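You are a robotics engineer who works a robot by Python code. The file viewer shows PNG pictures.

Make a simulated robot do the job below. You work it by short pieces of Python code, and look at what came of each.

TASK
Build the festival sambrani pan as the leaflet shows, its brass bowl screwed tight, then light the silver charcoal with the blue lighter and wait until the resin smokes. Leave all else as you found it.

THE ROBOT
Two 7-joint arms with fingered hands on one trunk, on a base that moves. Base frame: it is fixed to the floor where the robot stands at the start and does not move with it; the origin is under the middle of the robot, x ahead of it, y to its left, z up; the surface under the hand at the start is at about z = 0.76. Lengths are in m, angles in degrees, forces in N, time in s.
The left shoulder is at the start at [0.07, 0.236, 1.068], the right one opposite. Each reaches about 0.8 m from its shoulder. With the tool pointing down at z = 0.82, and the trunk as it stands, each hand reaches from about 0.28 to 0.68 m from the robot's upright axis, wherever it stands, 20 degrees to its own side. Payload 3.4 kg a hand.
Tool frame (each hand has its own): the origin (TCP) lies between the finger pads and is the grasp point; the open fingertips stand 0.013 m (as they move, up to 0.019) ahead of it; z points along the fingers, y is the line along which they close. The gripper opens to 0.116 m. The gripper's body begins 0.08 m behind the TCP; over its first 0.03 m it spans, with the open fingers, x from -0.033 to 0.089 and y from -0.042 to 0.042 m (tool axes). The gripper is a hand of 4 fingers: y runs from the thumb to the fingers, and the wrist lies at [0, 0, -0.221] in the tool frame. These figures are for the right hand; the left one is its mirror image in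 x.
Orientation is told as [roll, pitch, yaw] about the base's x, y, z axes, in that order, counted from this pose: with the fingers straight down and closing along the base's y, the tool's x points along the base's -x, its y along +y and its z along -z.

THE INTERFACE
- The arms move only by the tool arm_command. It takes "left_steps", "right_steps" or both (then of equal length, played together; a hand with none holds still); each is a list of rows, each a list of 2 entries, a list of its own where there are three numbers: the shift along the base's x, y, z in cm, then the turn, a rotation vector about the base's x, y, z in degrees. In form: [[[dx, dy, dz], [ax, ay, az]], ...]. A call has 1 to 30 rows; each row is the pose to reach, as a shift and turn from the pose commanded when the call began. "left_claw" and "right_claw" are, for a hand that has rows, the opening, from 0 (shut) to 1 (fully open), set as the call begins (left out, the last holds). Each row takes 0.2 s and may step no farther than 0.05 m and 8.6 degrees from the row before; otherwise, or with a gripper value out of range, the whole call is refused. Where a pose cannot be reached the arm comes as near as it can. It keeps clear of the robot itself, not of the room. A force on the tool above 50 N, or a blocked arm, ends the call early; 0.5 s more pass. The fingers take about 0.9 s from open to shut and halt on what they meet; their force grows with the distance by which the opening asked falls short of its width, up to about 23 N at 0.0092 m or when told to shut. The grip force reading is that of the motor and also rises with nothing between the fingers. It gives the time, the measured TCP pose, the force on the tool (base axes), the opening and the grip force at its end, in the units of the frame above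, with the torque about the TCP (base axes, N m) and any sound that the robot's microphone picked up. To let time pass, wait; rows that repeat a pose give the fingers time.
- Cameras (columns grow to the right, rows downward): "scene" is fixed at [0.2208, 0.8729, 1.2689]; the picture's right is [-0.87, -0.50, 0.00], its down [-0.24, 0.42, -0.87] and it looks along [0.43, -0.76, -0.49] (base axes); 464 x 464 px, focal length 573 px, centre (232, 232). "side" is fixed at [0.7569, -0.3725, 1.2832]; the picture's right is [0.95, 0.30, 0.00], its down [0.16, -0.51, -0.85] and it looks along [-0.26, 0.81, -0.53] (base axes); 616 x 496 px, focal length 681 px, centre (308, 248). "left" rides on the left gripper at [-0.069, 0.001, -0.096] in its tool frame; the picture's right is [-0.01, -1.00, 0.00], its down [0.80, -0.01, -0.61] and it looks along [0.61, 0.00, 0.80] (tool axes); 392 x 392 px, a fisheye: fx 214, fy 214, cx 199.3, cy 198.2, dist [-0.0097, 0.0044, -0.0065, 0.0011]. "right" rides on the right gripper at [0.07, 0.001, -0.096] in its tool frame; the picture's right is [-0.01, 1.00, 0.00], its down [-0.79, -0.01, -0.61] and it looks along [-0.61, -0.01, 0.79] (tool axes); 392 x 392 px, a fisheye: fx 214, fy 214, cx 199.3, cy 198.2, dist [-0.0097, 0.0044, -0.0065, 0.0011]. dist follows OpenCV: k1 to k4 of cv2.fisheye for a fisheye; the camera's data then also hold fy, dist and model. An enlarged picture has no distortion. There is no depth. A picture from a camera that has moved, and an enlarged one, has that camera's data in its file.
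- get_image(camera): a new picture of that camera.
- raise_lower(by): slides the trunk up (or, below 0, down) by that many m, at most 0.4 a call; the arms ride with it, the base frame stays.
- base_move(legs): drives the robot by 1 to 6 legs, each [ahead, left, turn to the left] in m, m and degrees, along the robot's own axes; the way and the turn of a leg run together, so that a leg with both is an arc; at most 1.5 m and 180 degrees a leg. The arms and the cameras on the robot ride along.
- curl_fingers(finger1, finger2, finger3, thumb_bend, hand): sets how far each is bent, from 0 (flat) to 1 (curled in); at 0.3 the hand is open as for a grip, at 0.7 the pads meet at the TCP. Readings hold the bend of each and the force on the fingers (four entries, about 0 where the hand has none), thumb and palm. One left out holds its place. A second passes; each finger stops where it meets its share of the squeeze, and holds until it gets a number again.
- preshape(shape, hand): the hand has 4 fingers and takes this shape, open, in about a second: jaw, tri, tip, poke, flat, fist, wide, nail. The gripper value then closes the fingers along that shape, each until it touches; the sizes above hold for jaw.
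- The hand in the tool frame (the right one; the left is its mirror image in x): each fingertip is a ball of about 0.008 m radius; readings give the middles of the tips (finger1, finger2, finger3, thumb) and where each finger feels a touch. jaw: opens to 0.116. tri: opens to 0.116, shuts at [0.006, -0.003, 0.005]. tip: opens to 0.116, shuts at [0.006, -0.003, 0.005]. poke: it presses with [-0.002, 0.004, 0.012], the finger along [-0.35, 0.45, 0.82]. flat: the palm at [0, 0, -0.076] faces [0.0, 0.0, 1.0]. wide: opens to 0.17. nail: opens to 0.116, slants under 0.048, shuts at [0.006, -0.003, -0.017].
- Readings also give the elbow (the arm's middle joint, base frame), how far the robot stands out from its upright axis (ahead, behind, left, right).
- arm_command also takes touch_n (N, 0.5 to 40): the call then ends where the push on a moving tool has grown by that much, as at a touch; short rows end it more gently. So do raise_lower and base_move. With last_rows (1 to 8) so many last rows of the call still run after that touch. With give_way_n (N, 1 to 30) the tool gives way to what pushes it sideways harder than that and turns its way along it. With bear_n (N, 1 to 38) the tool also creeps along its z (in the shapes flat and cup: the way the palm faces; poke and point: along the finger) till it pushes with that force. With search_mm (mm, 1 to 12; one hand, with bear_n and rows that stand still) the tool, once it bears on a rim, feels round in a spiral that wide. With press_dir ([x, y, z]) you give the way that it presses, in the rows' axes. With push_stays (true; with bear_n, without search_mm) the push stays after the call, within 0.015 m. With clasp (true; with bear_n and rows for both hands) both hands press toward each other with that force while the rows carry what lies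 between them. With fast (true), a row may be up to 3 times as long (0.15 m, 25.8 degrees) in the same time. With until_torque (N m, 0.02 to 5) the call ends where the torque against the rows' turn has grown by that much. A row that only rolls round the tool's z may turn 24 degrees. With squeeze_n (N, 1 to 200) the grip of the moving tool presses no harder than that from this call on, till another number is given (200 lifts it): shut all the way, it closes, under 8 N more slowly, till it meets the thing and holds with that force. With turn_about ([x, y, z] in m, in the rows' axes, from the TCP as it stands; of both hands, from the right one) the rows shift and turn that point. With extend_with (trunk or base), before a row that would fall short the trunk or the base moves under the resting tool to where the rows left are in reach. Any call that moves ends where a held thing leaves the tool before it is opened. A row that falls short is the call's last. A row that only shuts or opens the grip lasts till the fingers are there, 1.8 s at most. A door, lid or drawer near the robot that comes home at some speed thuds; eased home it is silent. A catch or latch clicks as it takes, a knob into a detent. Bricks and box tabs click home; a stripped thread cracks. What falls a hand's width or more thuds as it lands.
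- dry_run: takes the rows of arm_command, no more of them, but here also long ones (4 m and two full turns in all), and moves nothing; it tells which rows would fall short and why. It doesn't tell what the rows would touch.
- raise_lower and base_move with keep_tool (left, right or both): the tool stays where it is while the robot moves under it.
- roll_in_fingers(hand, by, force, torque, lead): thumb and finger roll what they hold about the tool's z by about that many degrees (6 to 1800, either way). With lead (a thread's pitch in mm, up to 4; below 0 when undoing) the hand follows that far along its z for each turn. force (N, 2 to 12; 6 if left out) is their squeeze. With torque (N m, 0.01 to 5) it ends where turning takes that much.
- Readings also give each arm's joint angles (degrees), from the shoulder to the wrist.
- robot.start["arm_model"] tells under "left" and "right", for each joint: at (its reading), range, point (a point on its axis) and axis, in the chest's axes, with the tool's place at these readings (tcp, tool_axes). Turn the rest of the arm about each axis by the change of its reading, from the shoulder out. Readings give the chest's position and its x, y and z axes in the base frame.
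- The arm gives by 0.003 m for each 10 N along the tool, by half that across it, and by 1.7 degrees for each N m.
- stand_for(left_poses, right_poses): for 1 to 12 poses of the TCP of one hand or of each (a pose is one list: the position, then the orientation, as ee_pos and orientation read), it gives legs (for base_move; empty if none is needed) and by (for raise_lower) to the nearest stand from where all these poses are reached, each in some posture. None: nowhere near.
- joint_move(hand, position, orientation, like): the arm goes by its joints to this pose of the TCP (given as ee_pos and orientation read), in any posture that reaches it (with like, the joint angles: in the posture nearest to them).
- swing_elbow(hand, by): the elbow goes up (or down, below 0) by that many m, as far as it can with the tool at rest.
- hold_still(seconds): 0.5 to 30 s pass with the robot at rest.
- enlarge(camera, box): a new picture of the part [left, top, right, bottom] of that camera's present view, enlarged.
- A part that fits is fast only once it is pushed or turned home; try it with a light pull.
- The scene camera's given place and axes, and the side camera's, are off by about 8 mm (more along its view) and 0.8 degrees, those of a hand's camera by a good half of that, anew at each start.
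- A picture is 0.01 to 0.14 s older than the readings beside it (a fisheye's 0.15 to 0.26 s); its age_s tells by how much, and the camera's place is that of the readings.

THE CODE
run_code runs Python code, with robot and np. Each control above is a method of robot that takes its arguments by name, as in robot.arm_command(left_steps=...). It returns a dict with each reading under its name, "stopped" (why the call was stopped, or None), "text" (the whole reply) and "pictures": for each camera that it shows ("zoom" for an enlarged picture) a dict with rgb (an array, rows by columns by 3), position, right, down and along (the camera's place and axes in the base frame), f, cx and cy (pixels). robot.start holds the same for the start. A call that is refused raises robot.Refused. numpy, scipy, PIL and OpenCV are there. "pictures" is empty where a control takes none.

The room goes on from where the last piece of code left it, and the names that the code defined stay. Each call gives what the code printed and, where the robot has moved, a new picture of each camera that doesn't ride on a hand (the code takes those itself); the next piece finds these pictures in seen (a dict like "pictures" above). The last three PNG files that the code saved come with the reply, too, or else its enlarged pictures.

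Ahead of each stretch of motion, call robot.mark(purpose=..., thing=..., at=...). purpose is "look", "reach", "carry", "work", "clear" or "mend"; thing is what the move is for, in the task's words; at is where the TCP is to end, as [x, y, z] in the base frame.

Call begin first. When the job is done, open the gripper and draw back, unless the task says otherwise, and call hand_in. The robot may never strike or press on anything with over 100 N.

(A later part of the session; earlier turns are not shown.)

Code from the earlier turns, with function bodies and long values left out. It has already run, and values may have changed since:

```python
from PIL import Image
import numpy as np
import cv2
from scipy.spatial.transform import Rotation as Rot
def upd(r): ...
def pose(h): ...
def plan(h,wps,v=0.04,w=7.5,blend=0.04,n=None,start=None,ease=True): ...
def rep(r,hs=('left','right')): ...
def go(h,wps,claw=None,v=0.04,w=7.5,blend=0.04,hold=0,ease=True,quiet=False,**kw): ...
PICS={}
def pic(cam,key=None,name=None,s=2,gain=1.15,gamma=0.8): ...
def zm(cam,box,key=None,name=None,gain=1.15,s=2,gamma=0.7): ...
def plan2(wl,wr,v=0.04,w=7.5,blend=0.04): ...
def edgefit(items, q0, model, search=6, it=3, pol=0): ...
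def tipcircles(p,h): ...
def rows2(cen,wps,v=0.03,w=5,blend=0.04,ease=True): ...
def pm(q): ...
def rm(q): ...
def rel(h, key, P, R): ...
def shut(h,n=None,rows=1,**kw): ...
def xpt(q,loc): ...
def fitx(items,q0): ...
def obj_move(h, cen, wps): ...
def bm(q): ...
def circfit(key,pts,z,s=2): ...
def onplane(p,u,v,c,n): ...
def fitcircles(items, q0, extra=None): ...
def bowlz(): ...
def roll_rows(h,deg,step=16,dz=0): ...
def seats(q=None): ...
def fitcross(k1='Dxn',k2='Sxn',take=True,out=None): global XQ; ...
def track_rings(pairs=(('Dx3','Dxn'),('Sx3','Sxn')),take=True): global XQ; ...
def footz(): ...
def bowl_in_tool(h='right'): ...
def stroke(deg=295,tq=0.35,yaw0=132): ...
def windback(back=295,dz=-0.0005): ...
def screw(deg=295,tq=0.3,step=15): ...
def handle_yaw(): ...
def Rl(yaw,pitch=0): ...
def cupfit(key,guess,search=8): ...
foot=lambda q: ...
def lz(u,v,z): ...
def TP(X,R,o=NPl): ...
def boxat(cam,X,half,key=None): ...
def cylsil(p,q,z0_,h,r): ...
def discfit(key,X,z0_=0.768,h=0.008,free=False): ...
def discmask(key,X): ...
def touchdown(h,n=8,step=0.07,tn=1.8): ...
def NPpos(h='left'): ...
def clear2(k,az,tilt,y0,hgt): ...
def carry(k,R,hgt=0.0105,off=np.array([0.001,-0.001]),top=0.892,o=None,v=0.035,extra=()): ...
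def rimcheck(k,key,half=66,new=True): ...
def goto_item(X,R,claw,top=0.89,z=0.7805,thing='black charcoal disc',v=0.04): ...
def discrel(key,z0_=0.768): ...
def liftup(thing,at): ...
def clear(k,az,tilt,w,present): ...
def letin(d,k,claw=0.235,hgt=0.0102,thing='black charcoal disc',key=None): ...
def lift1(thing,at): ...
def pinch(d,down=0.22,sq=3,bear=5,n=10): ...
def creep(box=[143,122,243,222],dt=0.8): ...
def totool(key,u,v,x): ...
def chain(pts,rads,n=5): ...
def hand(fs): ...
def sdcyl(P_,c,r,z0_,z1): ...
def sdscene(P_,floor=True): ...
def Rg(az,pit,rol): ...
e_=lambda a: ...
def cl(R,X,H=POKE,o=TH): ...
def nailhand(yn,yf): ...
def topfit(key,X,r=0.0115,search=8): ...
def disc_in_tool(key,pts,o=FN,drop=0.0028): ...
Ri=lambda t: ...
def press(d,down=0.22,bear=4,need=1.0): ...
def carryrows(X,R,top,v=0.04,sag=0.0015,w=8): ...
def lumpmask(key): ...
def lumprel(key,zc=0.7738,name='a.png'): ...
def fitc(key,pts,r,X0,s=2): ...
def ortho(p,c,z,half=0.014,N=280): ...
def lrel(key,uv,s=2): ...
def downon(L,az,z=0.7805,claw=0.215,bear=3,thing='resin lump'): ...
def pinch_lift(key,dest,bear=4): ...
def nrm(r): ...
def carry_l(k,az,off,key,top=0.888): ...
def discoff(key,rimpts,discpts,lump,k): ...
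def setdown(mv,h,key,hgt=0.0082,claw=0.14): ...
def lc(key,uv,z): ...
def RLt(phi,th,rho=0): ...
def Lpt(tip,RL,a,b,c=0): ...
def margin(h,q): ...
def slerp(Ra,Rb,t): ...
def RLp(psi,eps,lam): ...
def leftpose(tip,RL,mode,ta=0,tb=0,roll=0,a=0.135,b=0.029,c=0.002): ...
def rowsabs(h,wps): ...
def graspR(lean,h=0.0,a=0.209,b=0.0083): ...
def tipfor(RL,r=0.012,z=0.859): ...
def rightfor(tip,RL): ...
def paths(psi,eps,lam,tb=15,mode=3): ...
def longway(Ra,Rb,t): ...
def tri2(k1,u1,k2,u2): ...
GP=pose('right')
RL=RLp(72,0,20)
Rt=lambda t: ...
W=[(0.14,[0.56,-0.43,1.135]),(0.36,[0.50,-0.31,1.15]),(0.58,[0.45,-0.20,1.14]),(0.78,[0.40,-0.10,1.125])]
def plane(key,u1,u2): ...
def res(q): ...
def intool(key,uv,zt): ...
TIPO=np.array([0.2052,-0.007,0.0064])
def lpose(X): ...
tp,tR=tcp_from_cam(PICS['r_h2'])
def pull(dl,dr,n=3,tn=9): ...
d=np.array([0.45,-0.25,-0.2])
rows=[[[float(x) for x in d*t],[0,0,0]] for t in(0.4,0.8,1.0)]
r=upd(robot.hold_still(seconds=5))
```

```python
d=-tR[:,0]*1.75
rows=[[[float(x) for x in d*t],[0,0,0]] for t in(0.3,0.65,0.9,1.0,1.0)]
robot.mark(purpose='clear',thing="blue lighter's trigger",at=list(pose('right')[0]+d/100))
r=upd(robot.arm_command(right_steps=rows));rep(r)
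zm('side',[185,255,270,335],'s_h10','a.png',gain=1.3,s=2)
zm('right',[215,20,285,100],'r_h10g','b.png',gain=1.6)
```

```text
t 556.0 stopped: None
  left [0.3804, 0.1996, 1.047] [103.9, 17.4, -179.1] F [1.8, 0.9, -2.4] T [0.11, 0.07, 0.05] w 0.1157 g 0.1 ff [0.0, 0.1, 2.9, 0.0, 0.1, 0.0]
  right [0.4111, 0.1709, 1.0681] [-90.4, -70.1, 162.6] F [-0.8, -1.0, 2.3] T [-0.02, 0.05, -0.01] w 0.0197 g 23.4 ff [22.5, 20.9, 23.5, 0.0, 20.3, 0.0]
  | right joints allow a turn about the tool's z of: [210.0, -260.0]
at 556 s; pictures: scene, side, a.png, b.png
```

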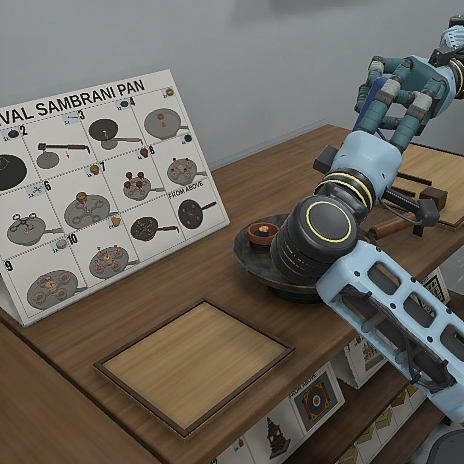

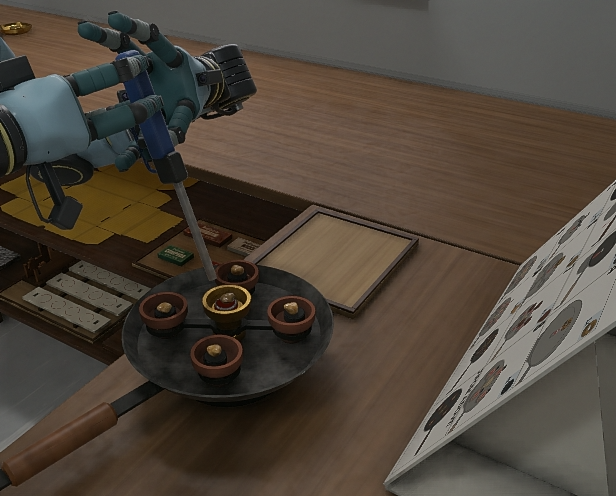

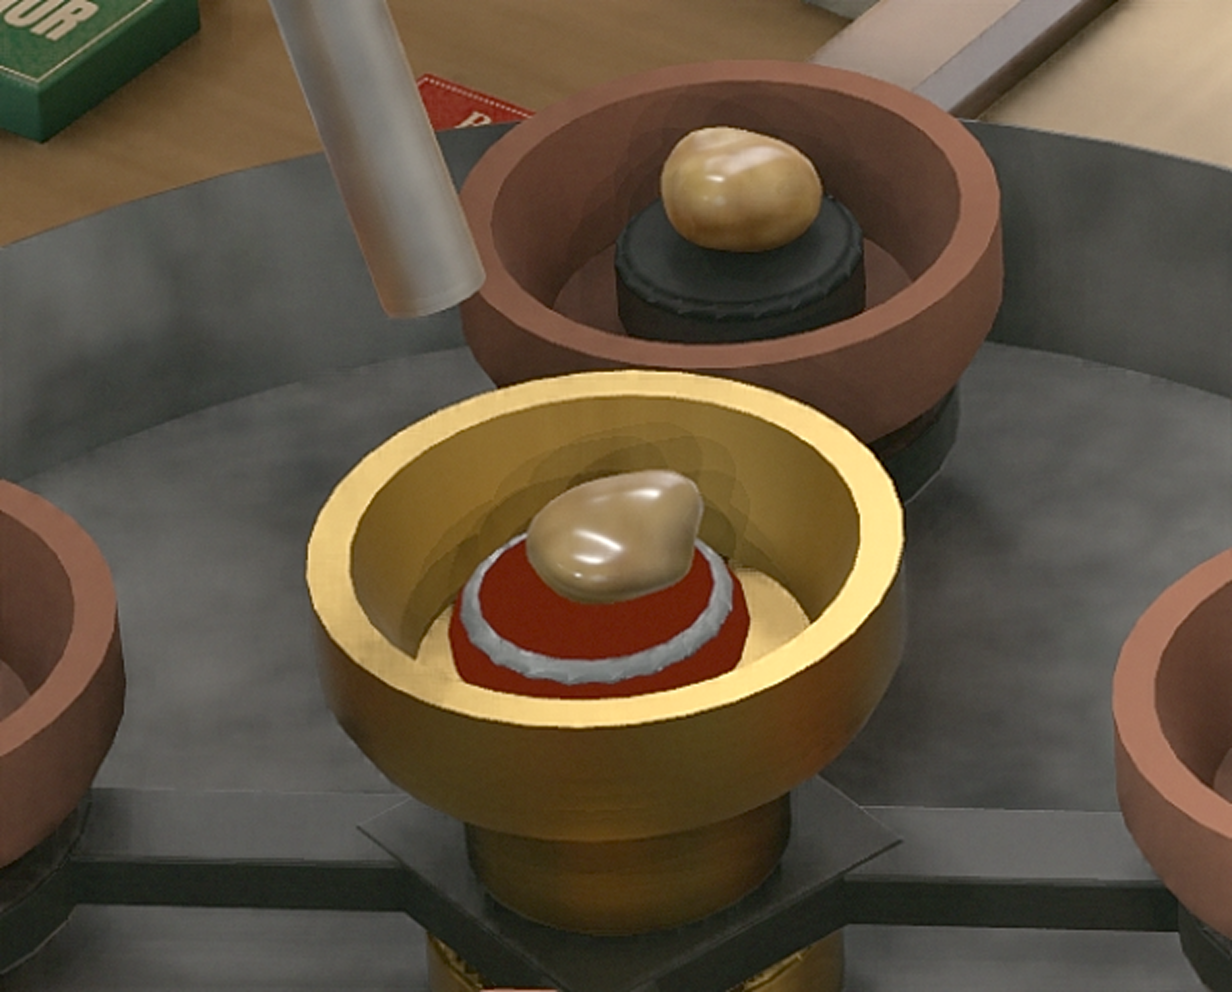

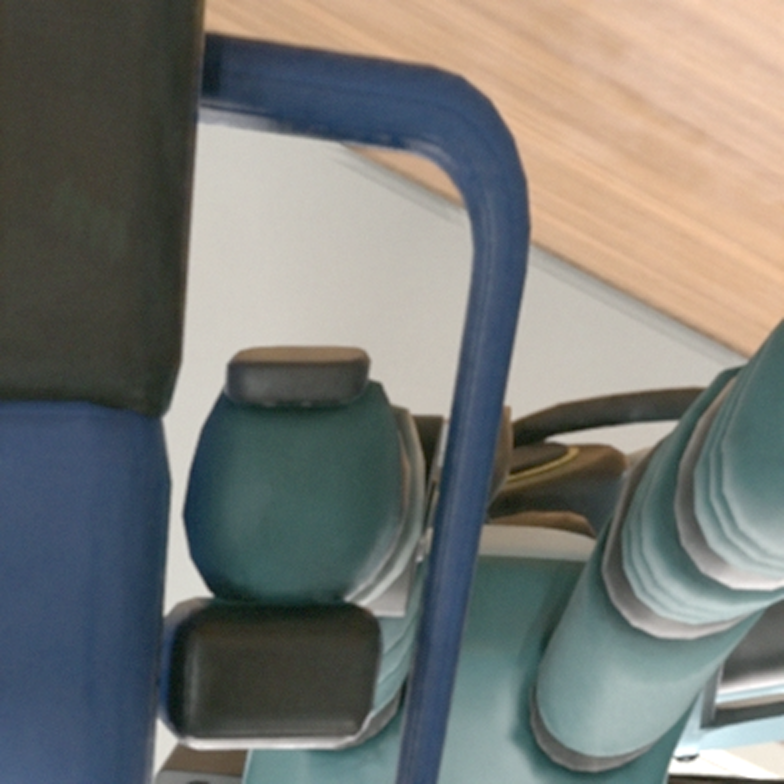

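```python
pl,Ql_=pose('left');pr,Rr=pose('right')
st=[(3.0,0.5,0.5),(5.0,1.5,4),(5.5,4.5,13),(7,9,27),(8,15,45),(8,20,60),(8,22,66),(8,23,68)]
a=[[[float(x) for x in tR@np.array(s_)/10],[0,0,0]] for s_ in st]
Rt=lambda t:longway(GP[1],RL,t)[0]
Rend=Rt(0.93);Pend=np.array([0.490,0.138,0.908])-Rend@TIPO
b=[[[0,0,0],[0,0,0]]]*4+plan('right',[(Pend,Rend)],n=4)
print(b[4:],robot.dry_run(left_steps=a,right_steps=b)['text'].split('\n')[0])
robot.mark(purpose='clear',thing="blue lighter's trigger",at=list(pl+np.array(a[-1][0])/100))
r=upd(robot.arm_command(left_steps=a,right_steps=b));rep(r)
zm('side',[120,170,340,390],'s_h11w','a.png',gain=1.4,s=2)
```

```text
[[[0.651, -0.425, 0.77], [0.872, 1.551, -1.746]], [[1.953, -1.274, 2.309], [2.617, 4.653, -5.239]], [[2.907, -1.897, 3.438], [3.897, 6.928, -7.8]], [[3.384, -2.208, 4.002], [4.536, 8.065, -9.081]]] every row is in reach
t 558.3 stopped: None
  left [0.382, 0.269, 1.0339] [104.2, 17.5, -179.1] F [0.3, -0.1, 0.2] T [0.01, -0.01, 0.02] w 0.116 g 0.1 ff [0.0, 0.1, 0.0, 0.1, 0.0, 0.0]
  right [0.4444, 0.1497, 1.1059] [-96.1, -79.1, 159.3] F [-0.8, 0.4, -0.3] T [0.0, -0.02, -0.01] w 0.0197 g 23.0 ff [22.2, 21.7, 23.9, 0.0, 20.1, 0.0]
  | left joints allow a turn about the tool's z of: [110.0, -260.0]
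  | right joints allow a turn about the tool's z of: [190.0, -260.0]
at 558 s; pictures: scene, side, a.png
```

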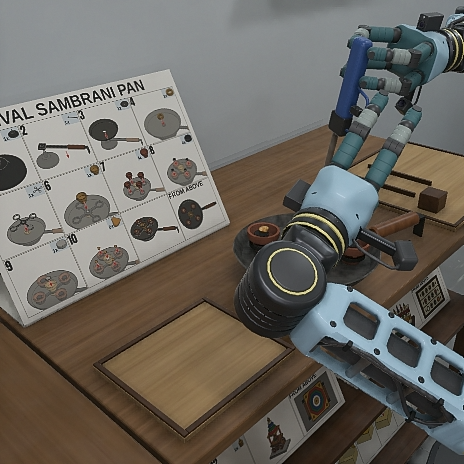

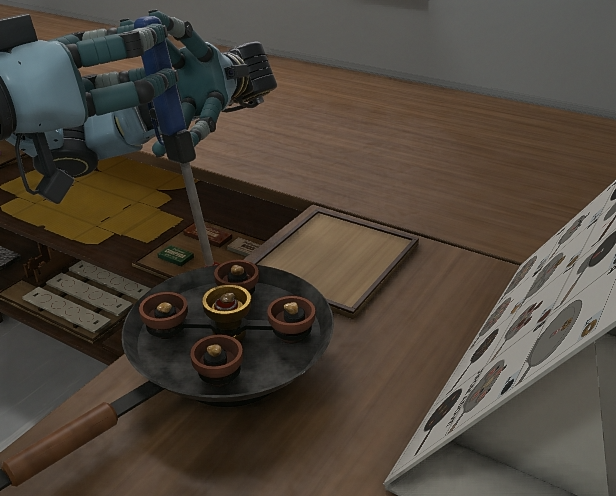

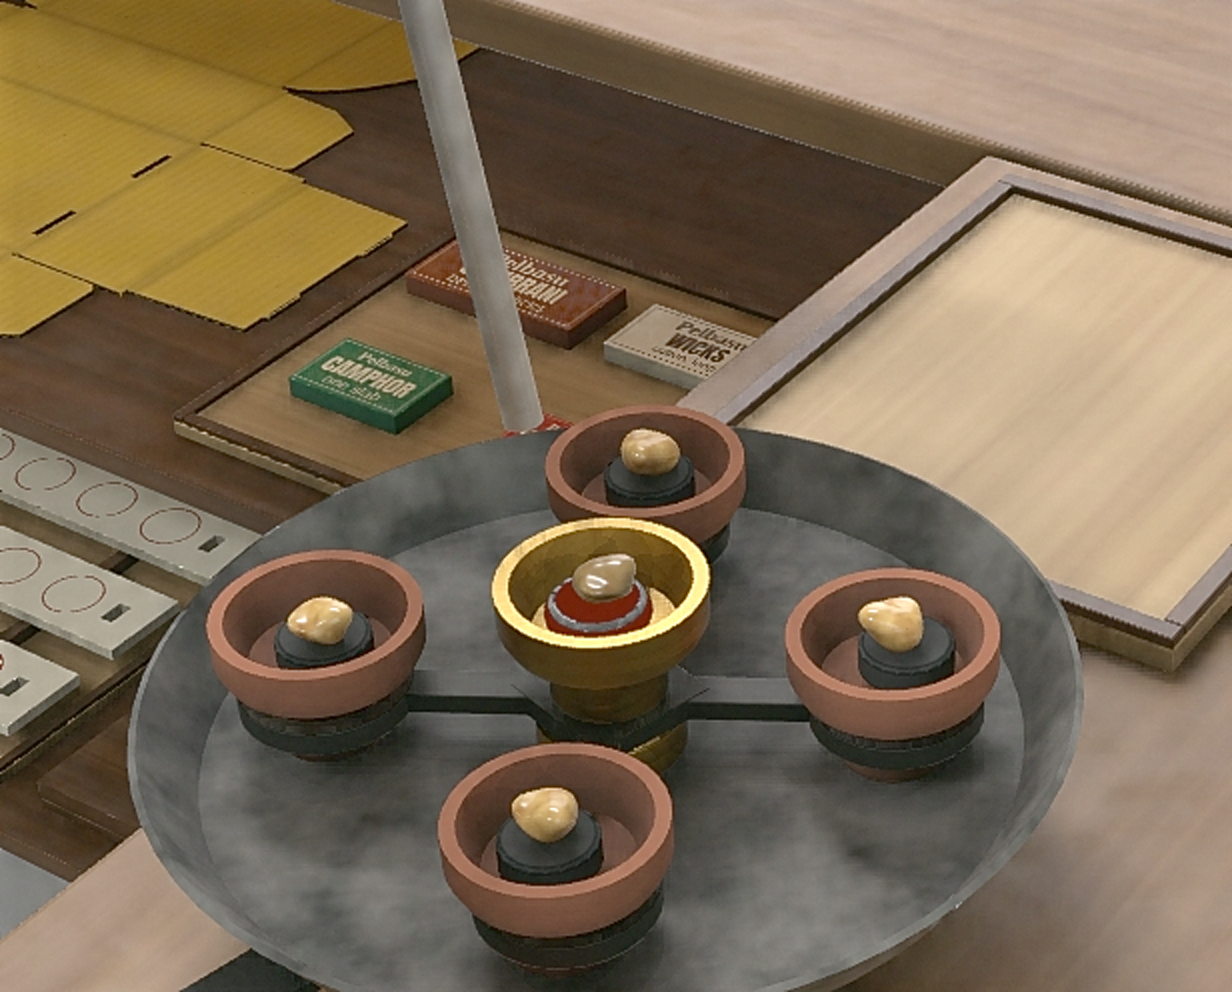

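```python
Pg,Rg0=GP
wr=[(np.array(w)+0.221*Rt(t)[:,2],Rt(t)) for t,w in W[::-1]]+[(Pg+[-0.025,0.01,0.08],Rt(0.02)),(Pg+[-0.006,0.002,0.035],Rg0),(Pg+[-0.003,0.001,0.012],Rg0)]
pl,Ql_=pose('left')
wl=[(np.array([0.385,0.38,1.0]),slerp(Ql_,Rl(-65,0),0.45))]
a,b=plan2(wl,wr,0.042,8.0,0.05);nl=len(plan('left',wl,0.02,5));a=plan('left',wl,0.02,5);a+=[a[-1]]*(len(b)-len(a))
pr,Rr=pose('right')
T_=np.array([pr+np.array(d)/100+Rot.from_rotvec(np.radians(w)).as_matrix()@Rr@TIPO for d,w in b]);print(len(b),T_[:,2].round(3), T_[:,1].round(2))
t=robot.dry_run(left_steps=a,right_steps=b)['text'].split('\n')[0];print(t)
if t.startswith('every row') and T_[T_[:,1]>-0.1][:,2].min()>0.895:
    robot.mark(purpose='carry',thing='blue lighter',at=list(Pg))
    r=upd(robot.arm_command(left_steps=a,right_steps=b));rep(r)
    zm('side',[120,130,340,390],'s_h12w','a.png',gain=1.4,s=2)
    pic('right','r_p1','b.png',gain=1.3)
```

```text
25 [0.906 0.907 0.91  0.914 0.914 0.913 0.912 0.913 0.914 0.914 0.913 0.913
 0.914 0.914 0.914 0.912 0.91  0.907 0.902 0.892 0.875 0.853 0.82  0.796
 0.782] [ 0.13  0.11  0.09  0.08  0.06  0.03  0.01 -0.01 -0.03 -0.05 -0.07 -0.09
 -0.12 -0.14 -0.16 -0.17 -0.19 -0.21 -0.24 -0.25 -0.27 -0.28 -0.3  -0.3
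 -0.3 ]
every row is in reach
t 564.7 stopped: None
  left [0.3865, 0.3817, 0.9994] [53.6, 25.5, 146.3] F [0.2, -0.4, 0.1] T [0.0, 0.02, 0.04] w 0.116 g 0.0 ff [0.1, 0.0, 0.1, 0.0, 0.0, 0.0]
  right [0.6722, -0.5019, 0.7906] [9.2, -0.5, -103.5] F [-0.2, 0.5, 0.0] T [-0.02, 0.0, -0.01] w 0.02 g 22.8 ff [22.0, 21.7, 23.4, 0.0, 20.4, 0.1]
  | left joints allow a turn about the tool's z of: [50.0, -290.0]
  | right joints allow a turn about the tool's z of: [170.0, -170.0]
at 565 s; pictures: scene, side, a.png, b.png
```

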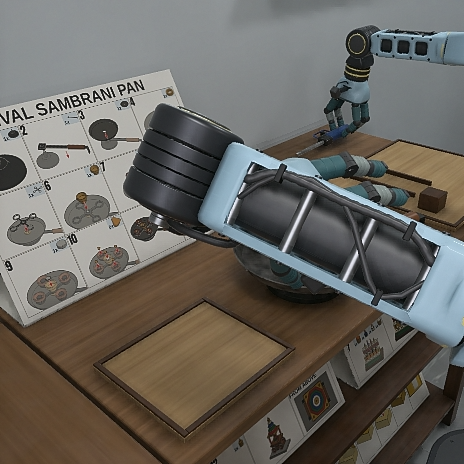

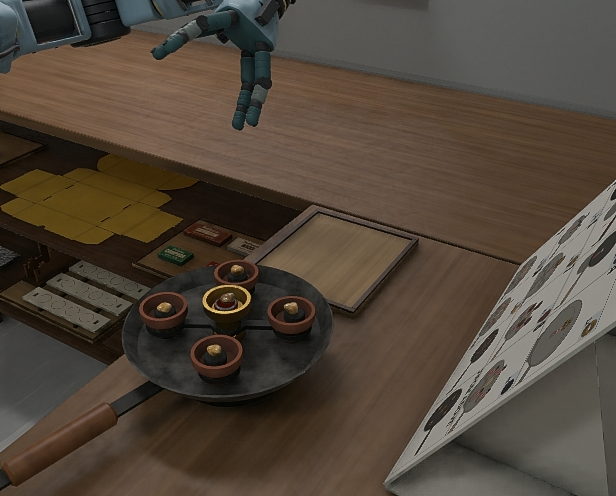

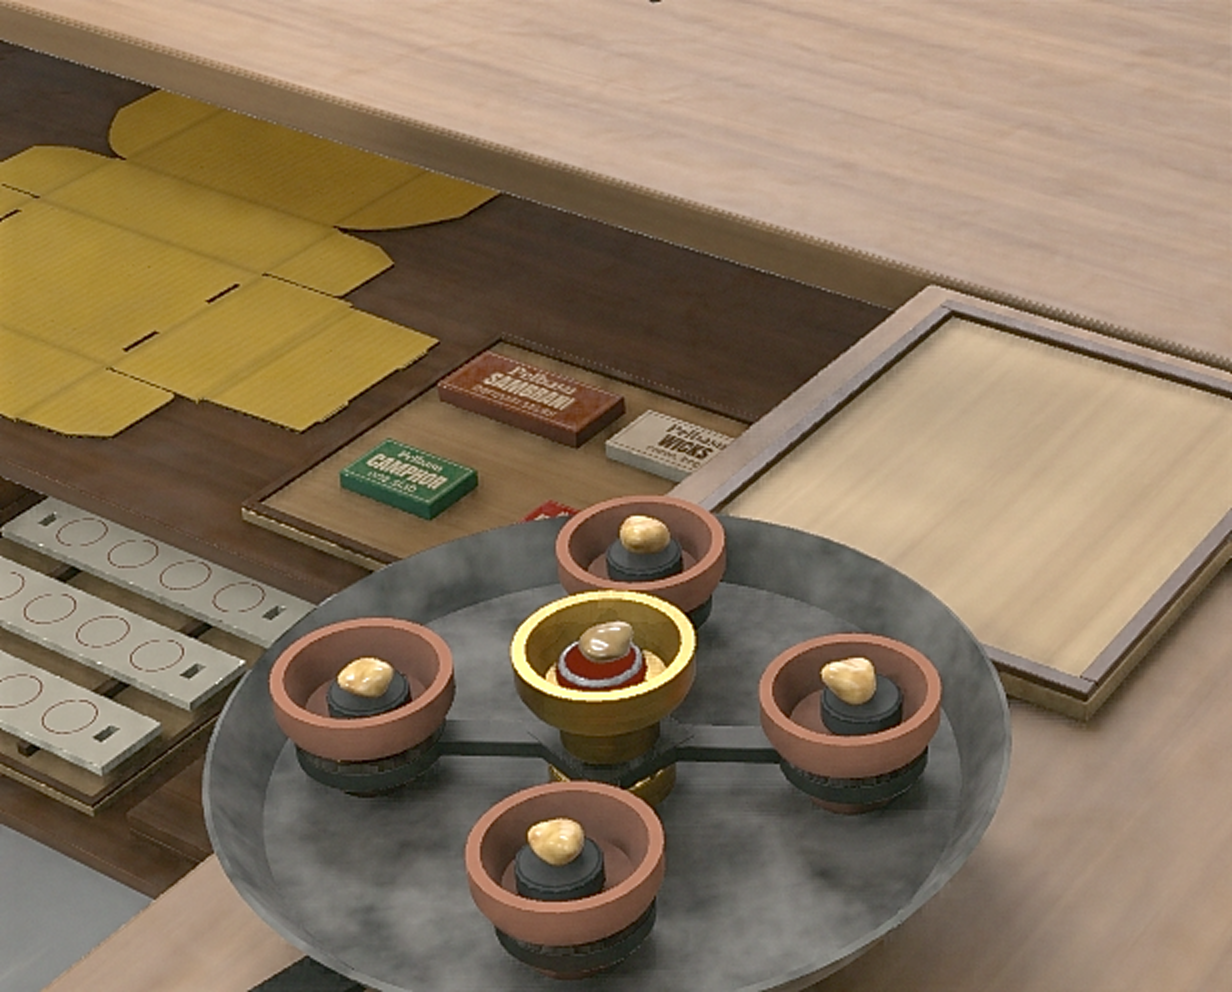

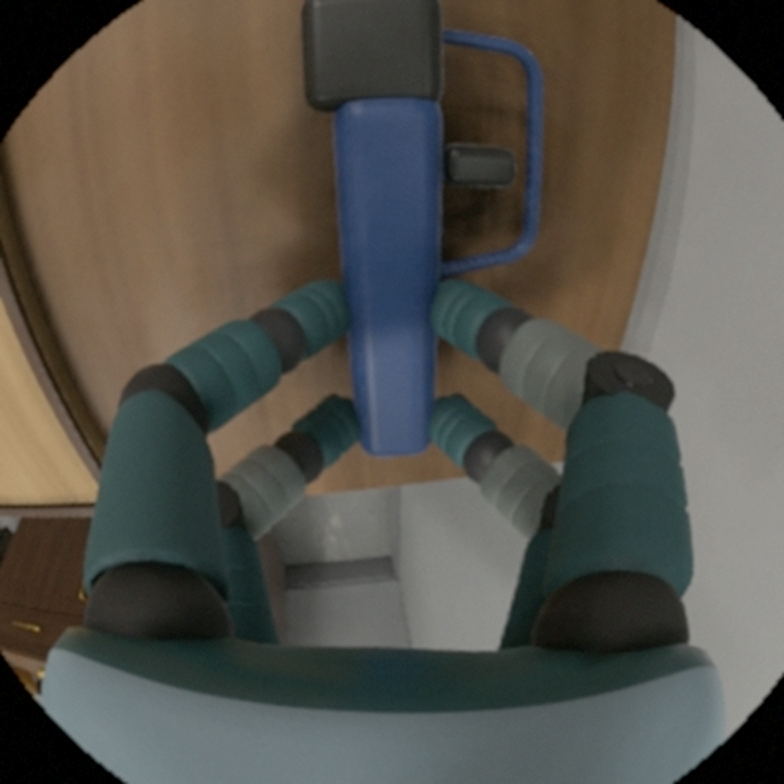

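```python
rows=[[[0.1*min(1,z/0.8),0,-z],[0,0,0]] for z in(0.4,0.75,0.95,1.08,1.2,1.32,1.44,1.56)]
r=upd(robot.arm_command(right_steps=rows,touch_n=2.2));rep(r,('right',))
pr,Rr=pose('right')
if r['stopped'] or pr[2]<0.7795:
    robot.mark(purpose='clear',thing='blue lighter',at=list(pr+[-0.08,0.03,0.14]))
    r=upd(robot.arm_command(right_steps=[[[0,0,0.05],[0,0,0]],[[0,0,0.15],[0,0,0]],[[0,0,0.25],[0,0,0]]],right_claw=0.33));rep(r,('right',))
    pic('right','r_p2','a.png',gain=1.3)
```

```text
t 567.0 stopped: stopped in row 8 (right hand): the force on the tool changed by as much as was asked; the commanded pose now lies on the row's line, as far along as the tool got
  right [0.6745, -0.5014, 0.7801] [9.3, -0.3, -103.5] F [-0.3, 0.0, 1.1] T [0.06, -0.01, 0.0] w 0.0202 g 23.1 ff [22.8, 21.2, 22.7, 0.2, 21.5, 0.0]
  | right joints allow a turn about the tool's z of: [170.0, -170.0]
  | stopped in row 8 (right hand): the force on the tool changed by as much as was asked; the commanded pose now lies on the row's line, as far along as the tool got
t 568.8 stopped: None
  right [0.6751, -0.5012, 0.7796] [9.4, -0.4, -103.5] F [-0.3, 0.0, -0.2] T [0.01, 0.01, -0.03] w 0.0392 g 0.0 ff [0.1, 0.1, 0.0, 0.1, 0.0, 0.1]
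  | right joints allow a turn about the tool's z of: [170.0, -170.0]
at 569 s; pictures: scene, side, a.png
```

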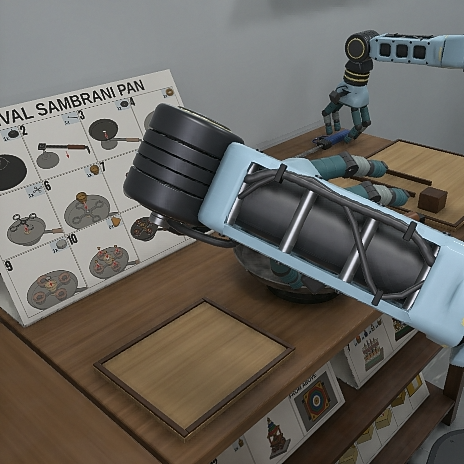

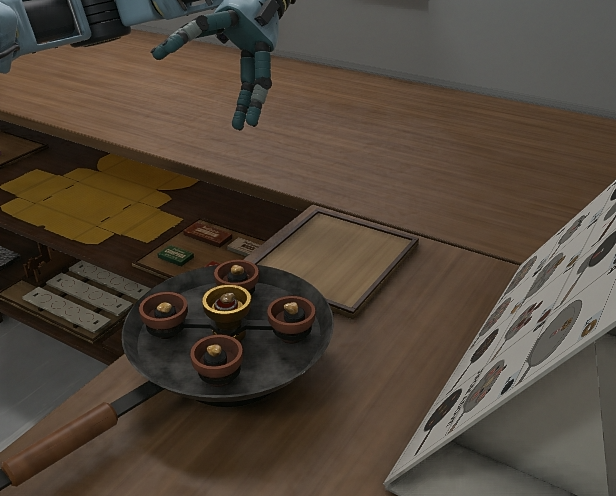

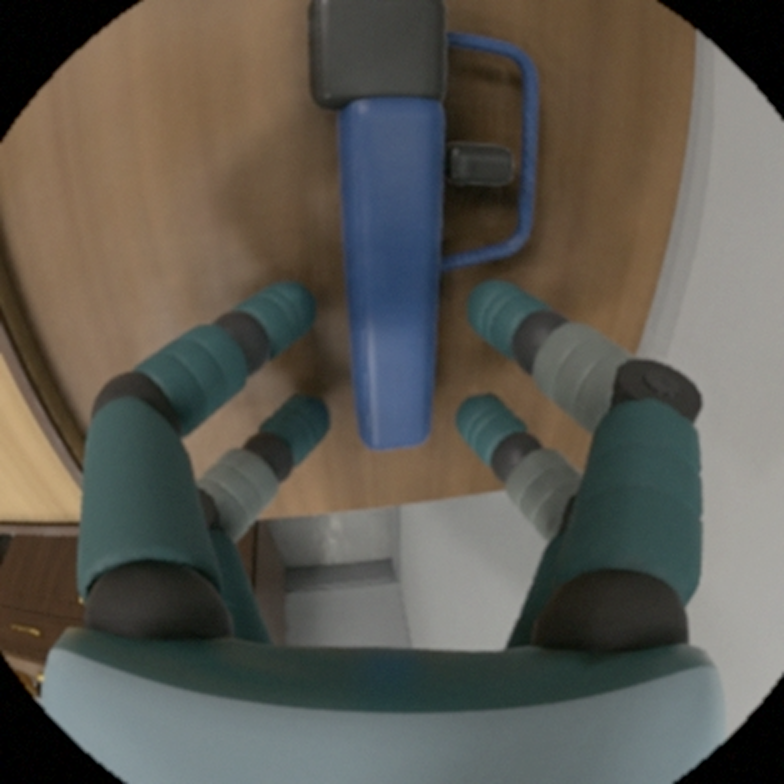

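```python
pr,Rr=pose('right')
r=go('right',[(pr+[-0.002,0,0.045],Rr),(pr+[-0.09,0.04,0.15],Rr)],v=0.035,blend=0.03)
zm('side',[150,170,300,340],'s_h13w','a.png',gain=1.4,s=2)
pic('left','l_end','b.png',gain=1.3)
```

```text
t 570.8 stopped: None
  right [0.5839, -0.4613, 0.9292] [9.5, -0.5, -103.6] F [-0.2, 0.3, 1.0] T [0.0, 0.01, -0.01] w 0.0392 g 0.2 ff [0.1, 0.1, 0.1, 0.1, 0.0, 0.1]
  | right joints allow a turn about the tool's z of: [150.0, -190.0]
at 571 s; pictures: scene, side, a.png, b.png
```

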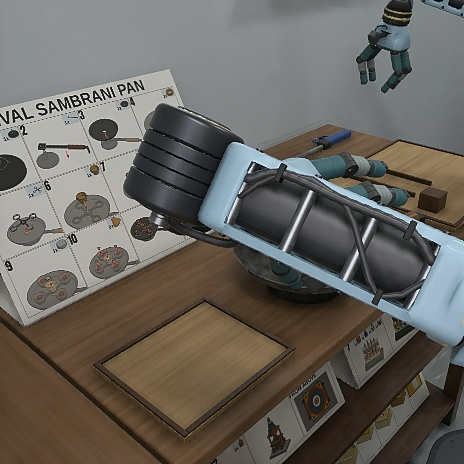

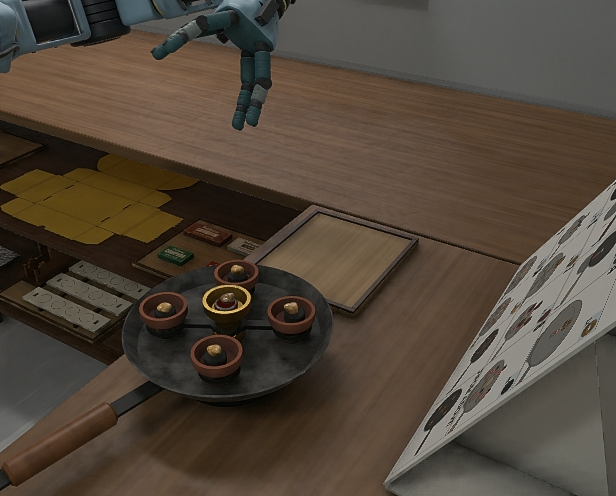

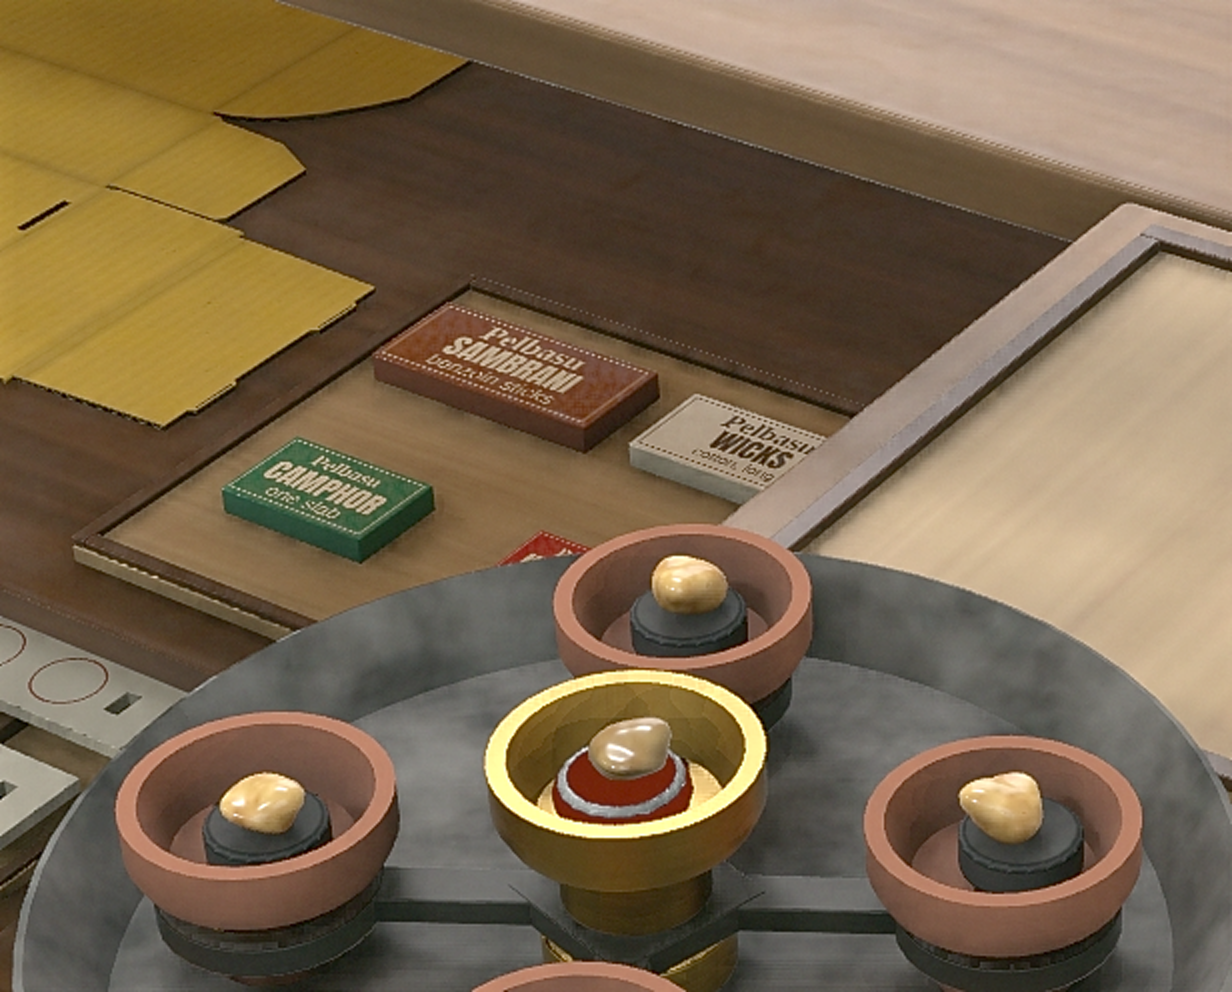

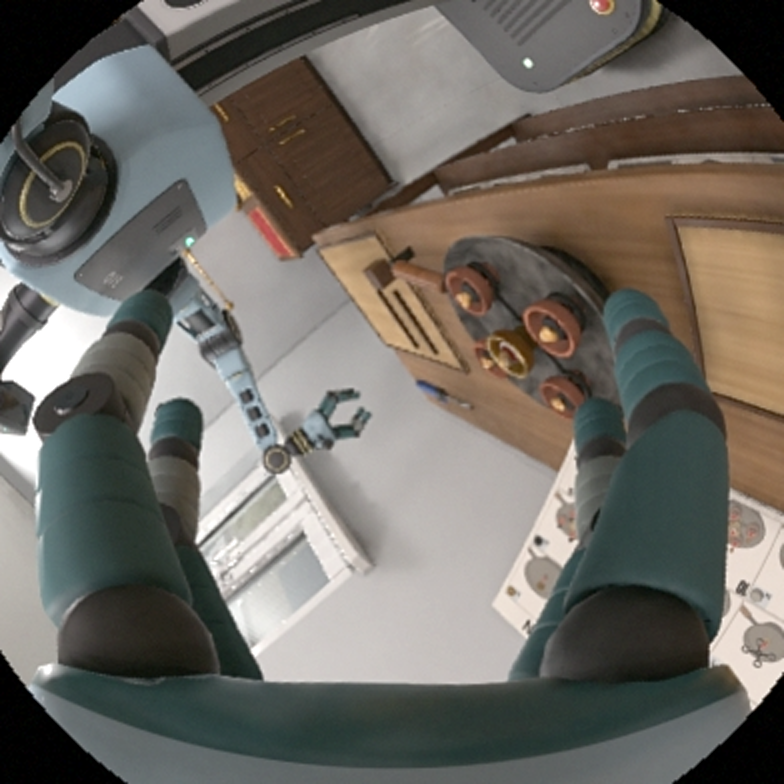

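```python
r=upd(robot.hold_still(seconds=15));rep(r,())
zm('side',[150,170,300,340],'s_h14w','a.png',gain=1.4,s=2)
zm('left',[195,130,295,230],'l_h14','b.png',gain=1.3)
```

```text
t 585.8 stopped: None
at 586 s; pictures: scene, side, a.png, b.png
```

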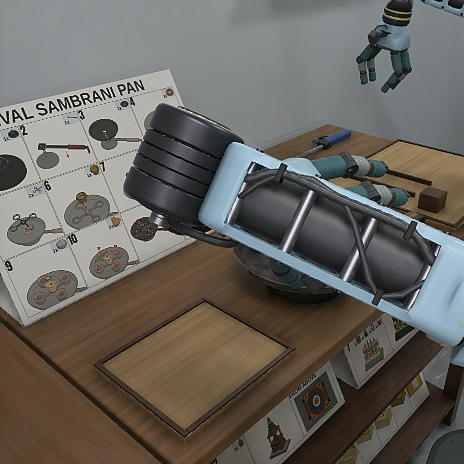

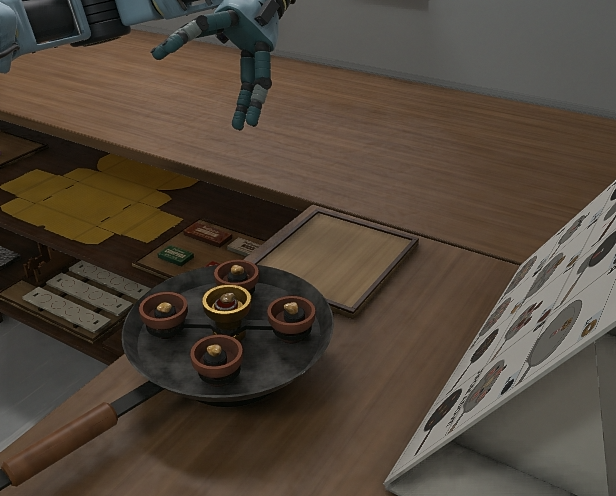

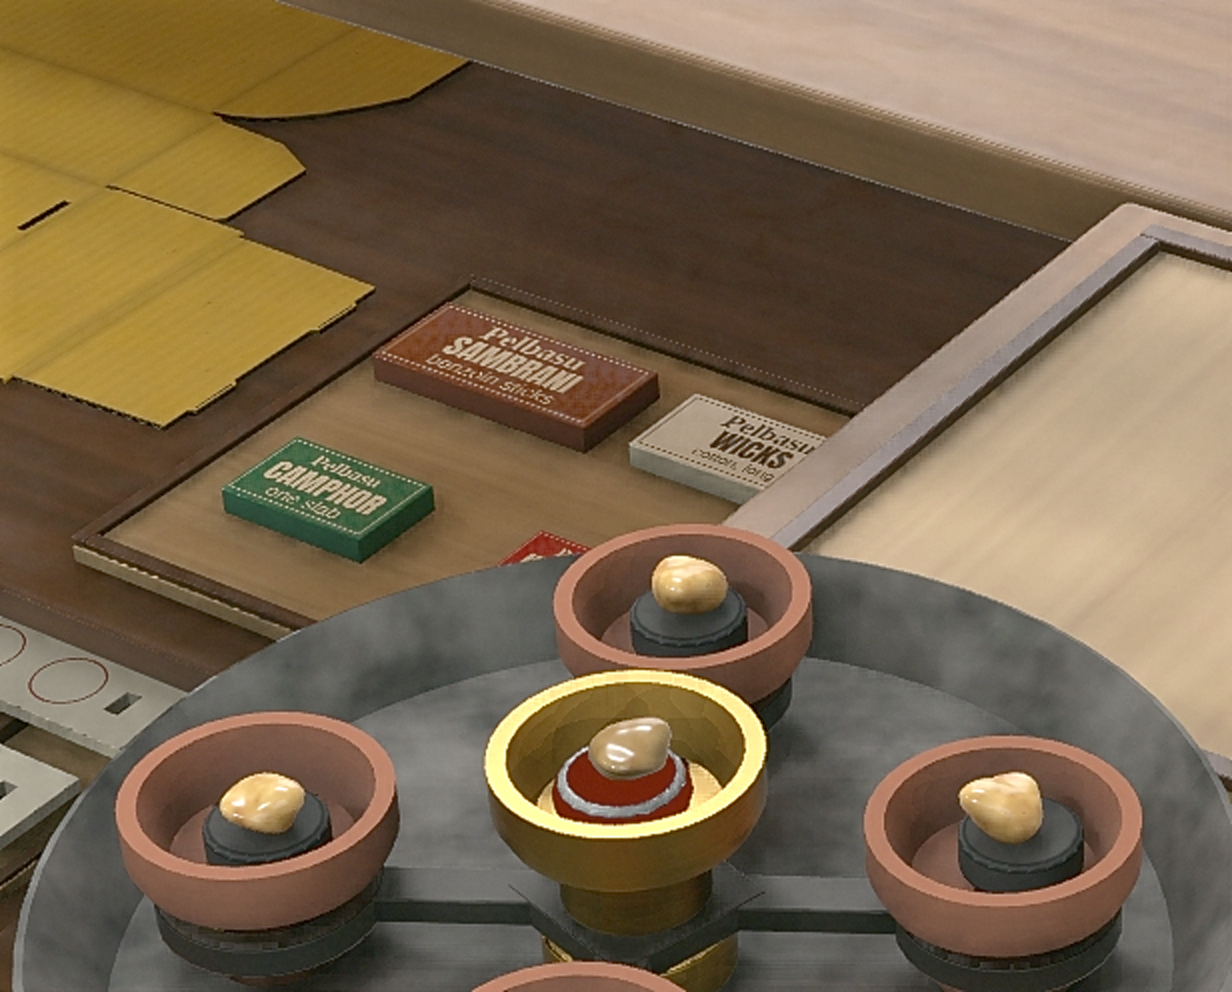

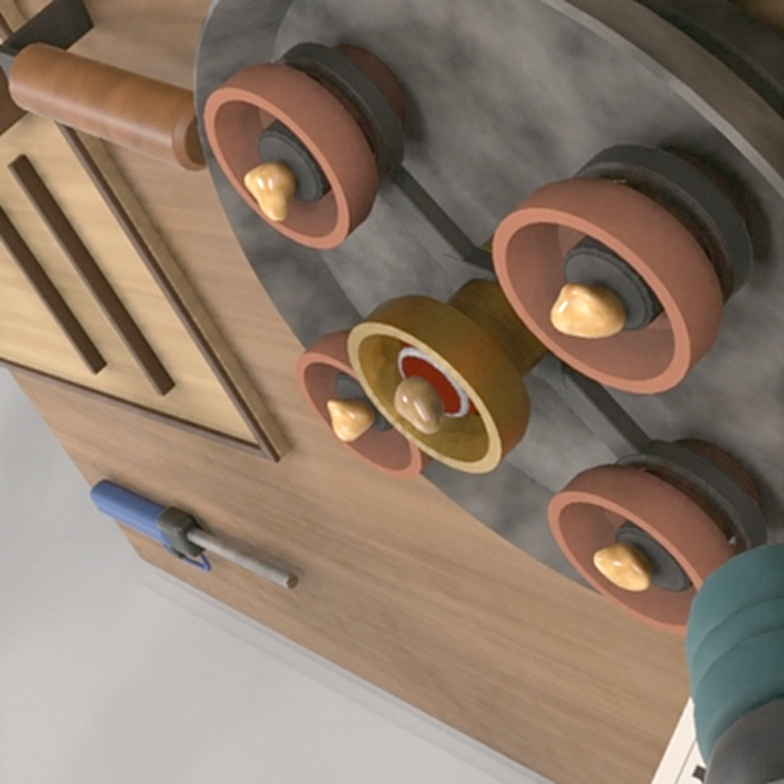

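```python
r=upd(robot.hold_still(seconds=30));rep(r,())
zm('side',[150,170,300,340],'s_h15w','a.png',gain=1.4,s=2)
zm('left',[195,130,295,230],'l_h15','b.png',gain=1.3)
def dif(k1,k2,name,g=10):
    A=cv2.GaussianBlur(np.asarray(PICS[k1]['rgb']).astype(np.float32),(0,0),2);B=cv2.GaussianBlur(np.asarray(PICS[k2]['rgb']).astype(np.float32),(0,0),2)
    B*=A.mean((0,1))/B.mean((0,1));D=np.clip(128+g*(B-A),0,255).astype(np.uint8);Image.fromarray(cv2.resize(D,None,fx=2,fy=2)).save(name)
dif('s_h13w','s_h15w','c.png')
```

```text
t 615.8 stopped: None
at 616 s; pictures: scene, side, a.png, b.png, c.png
```

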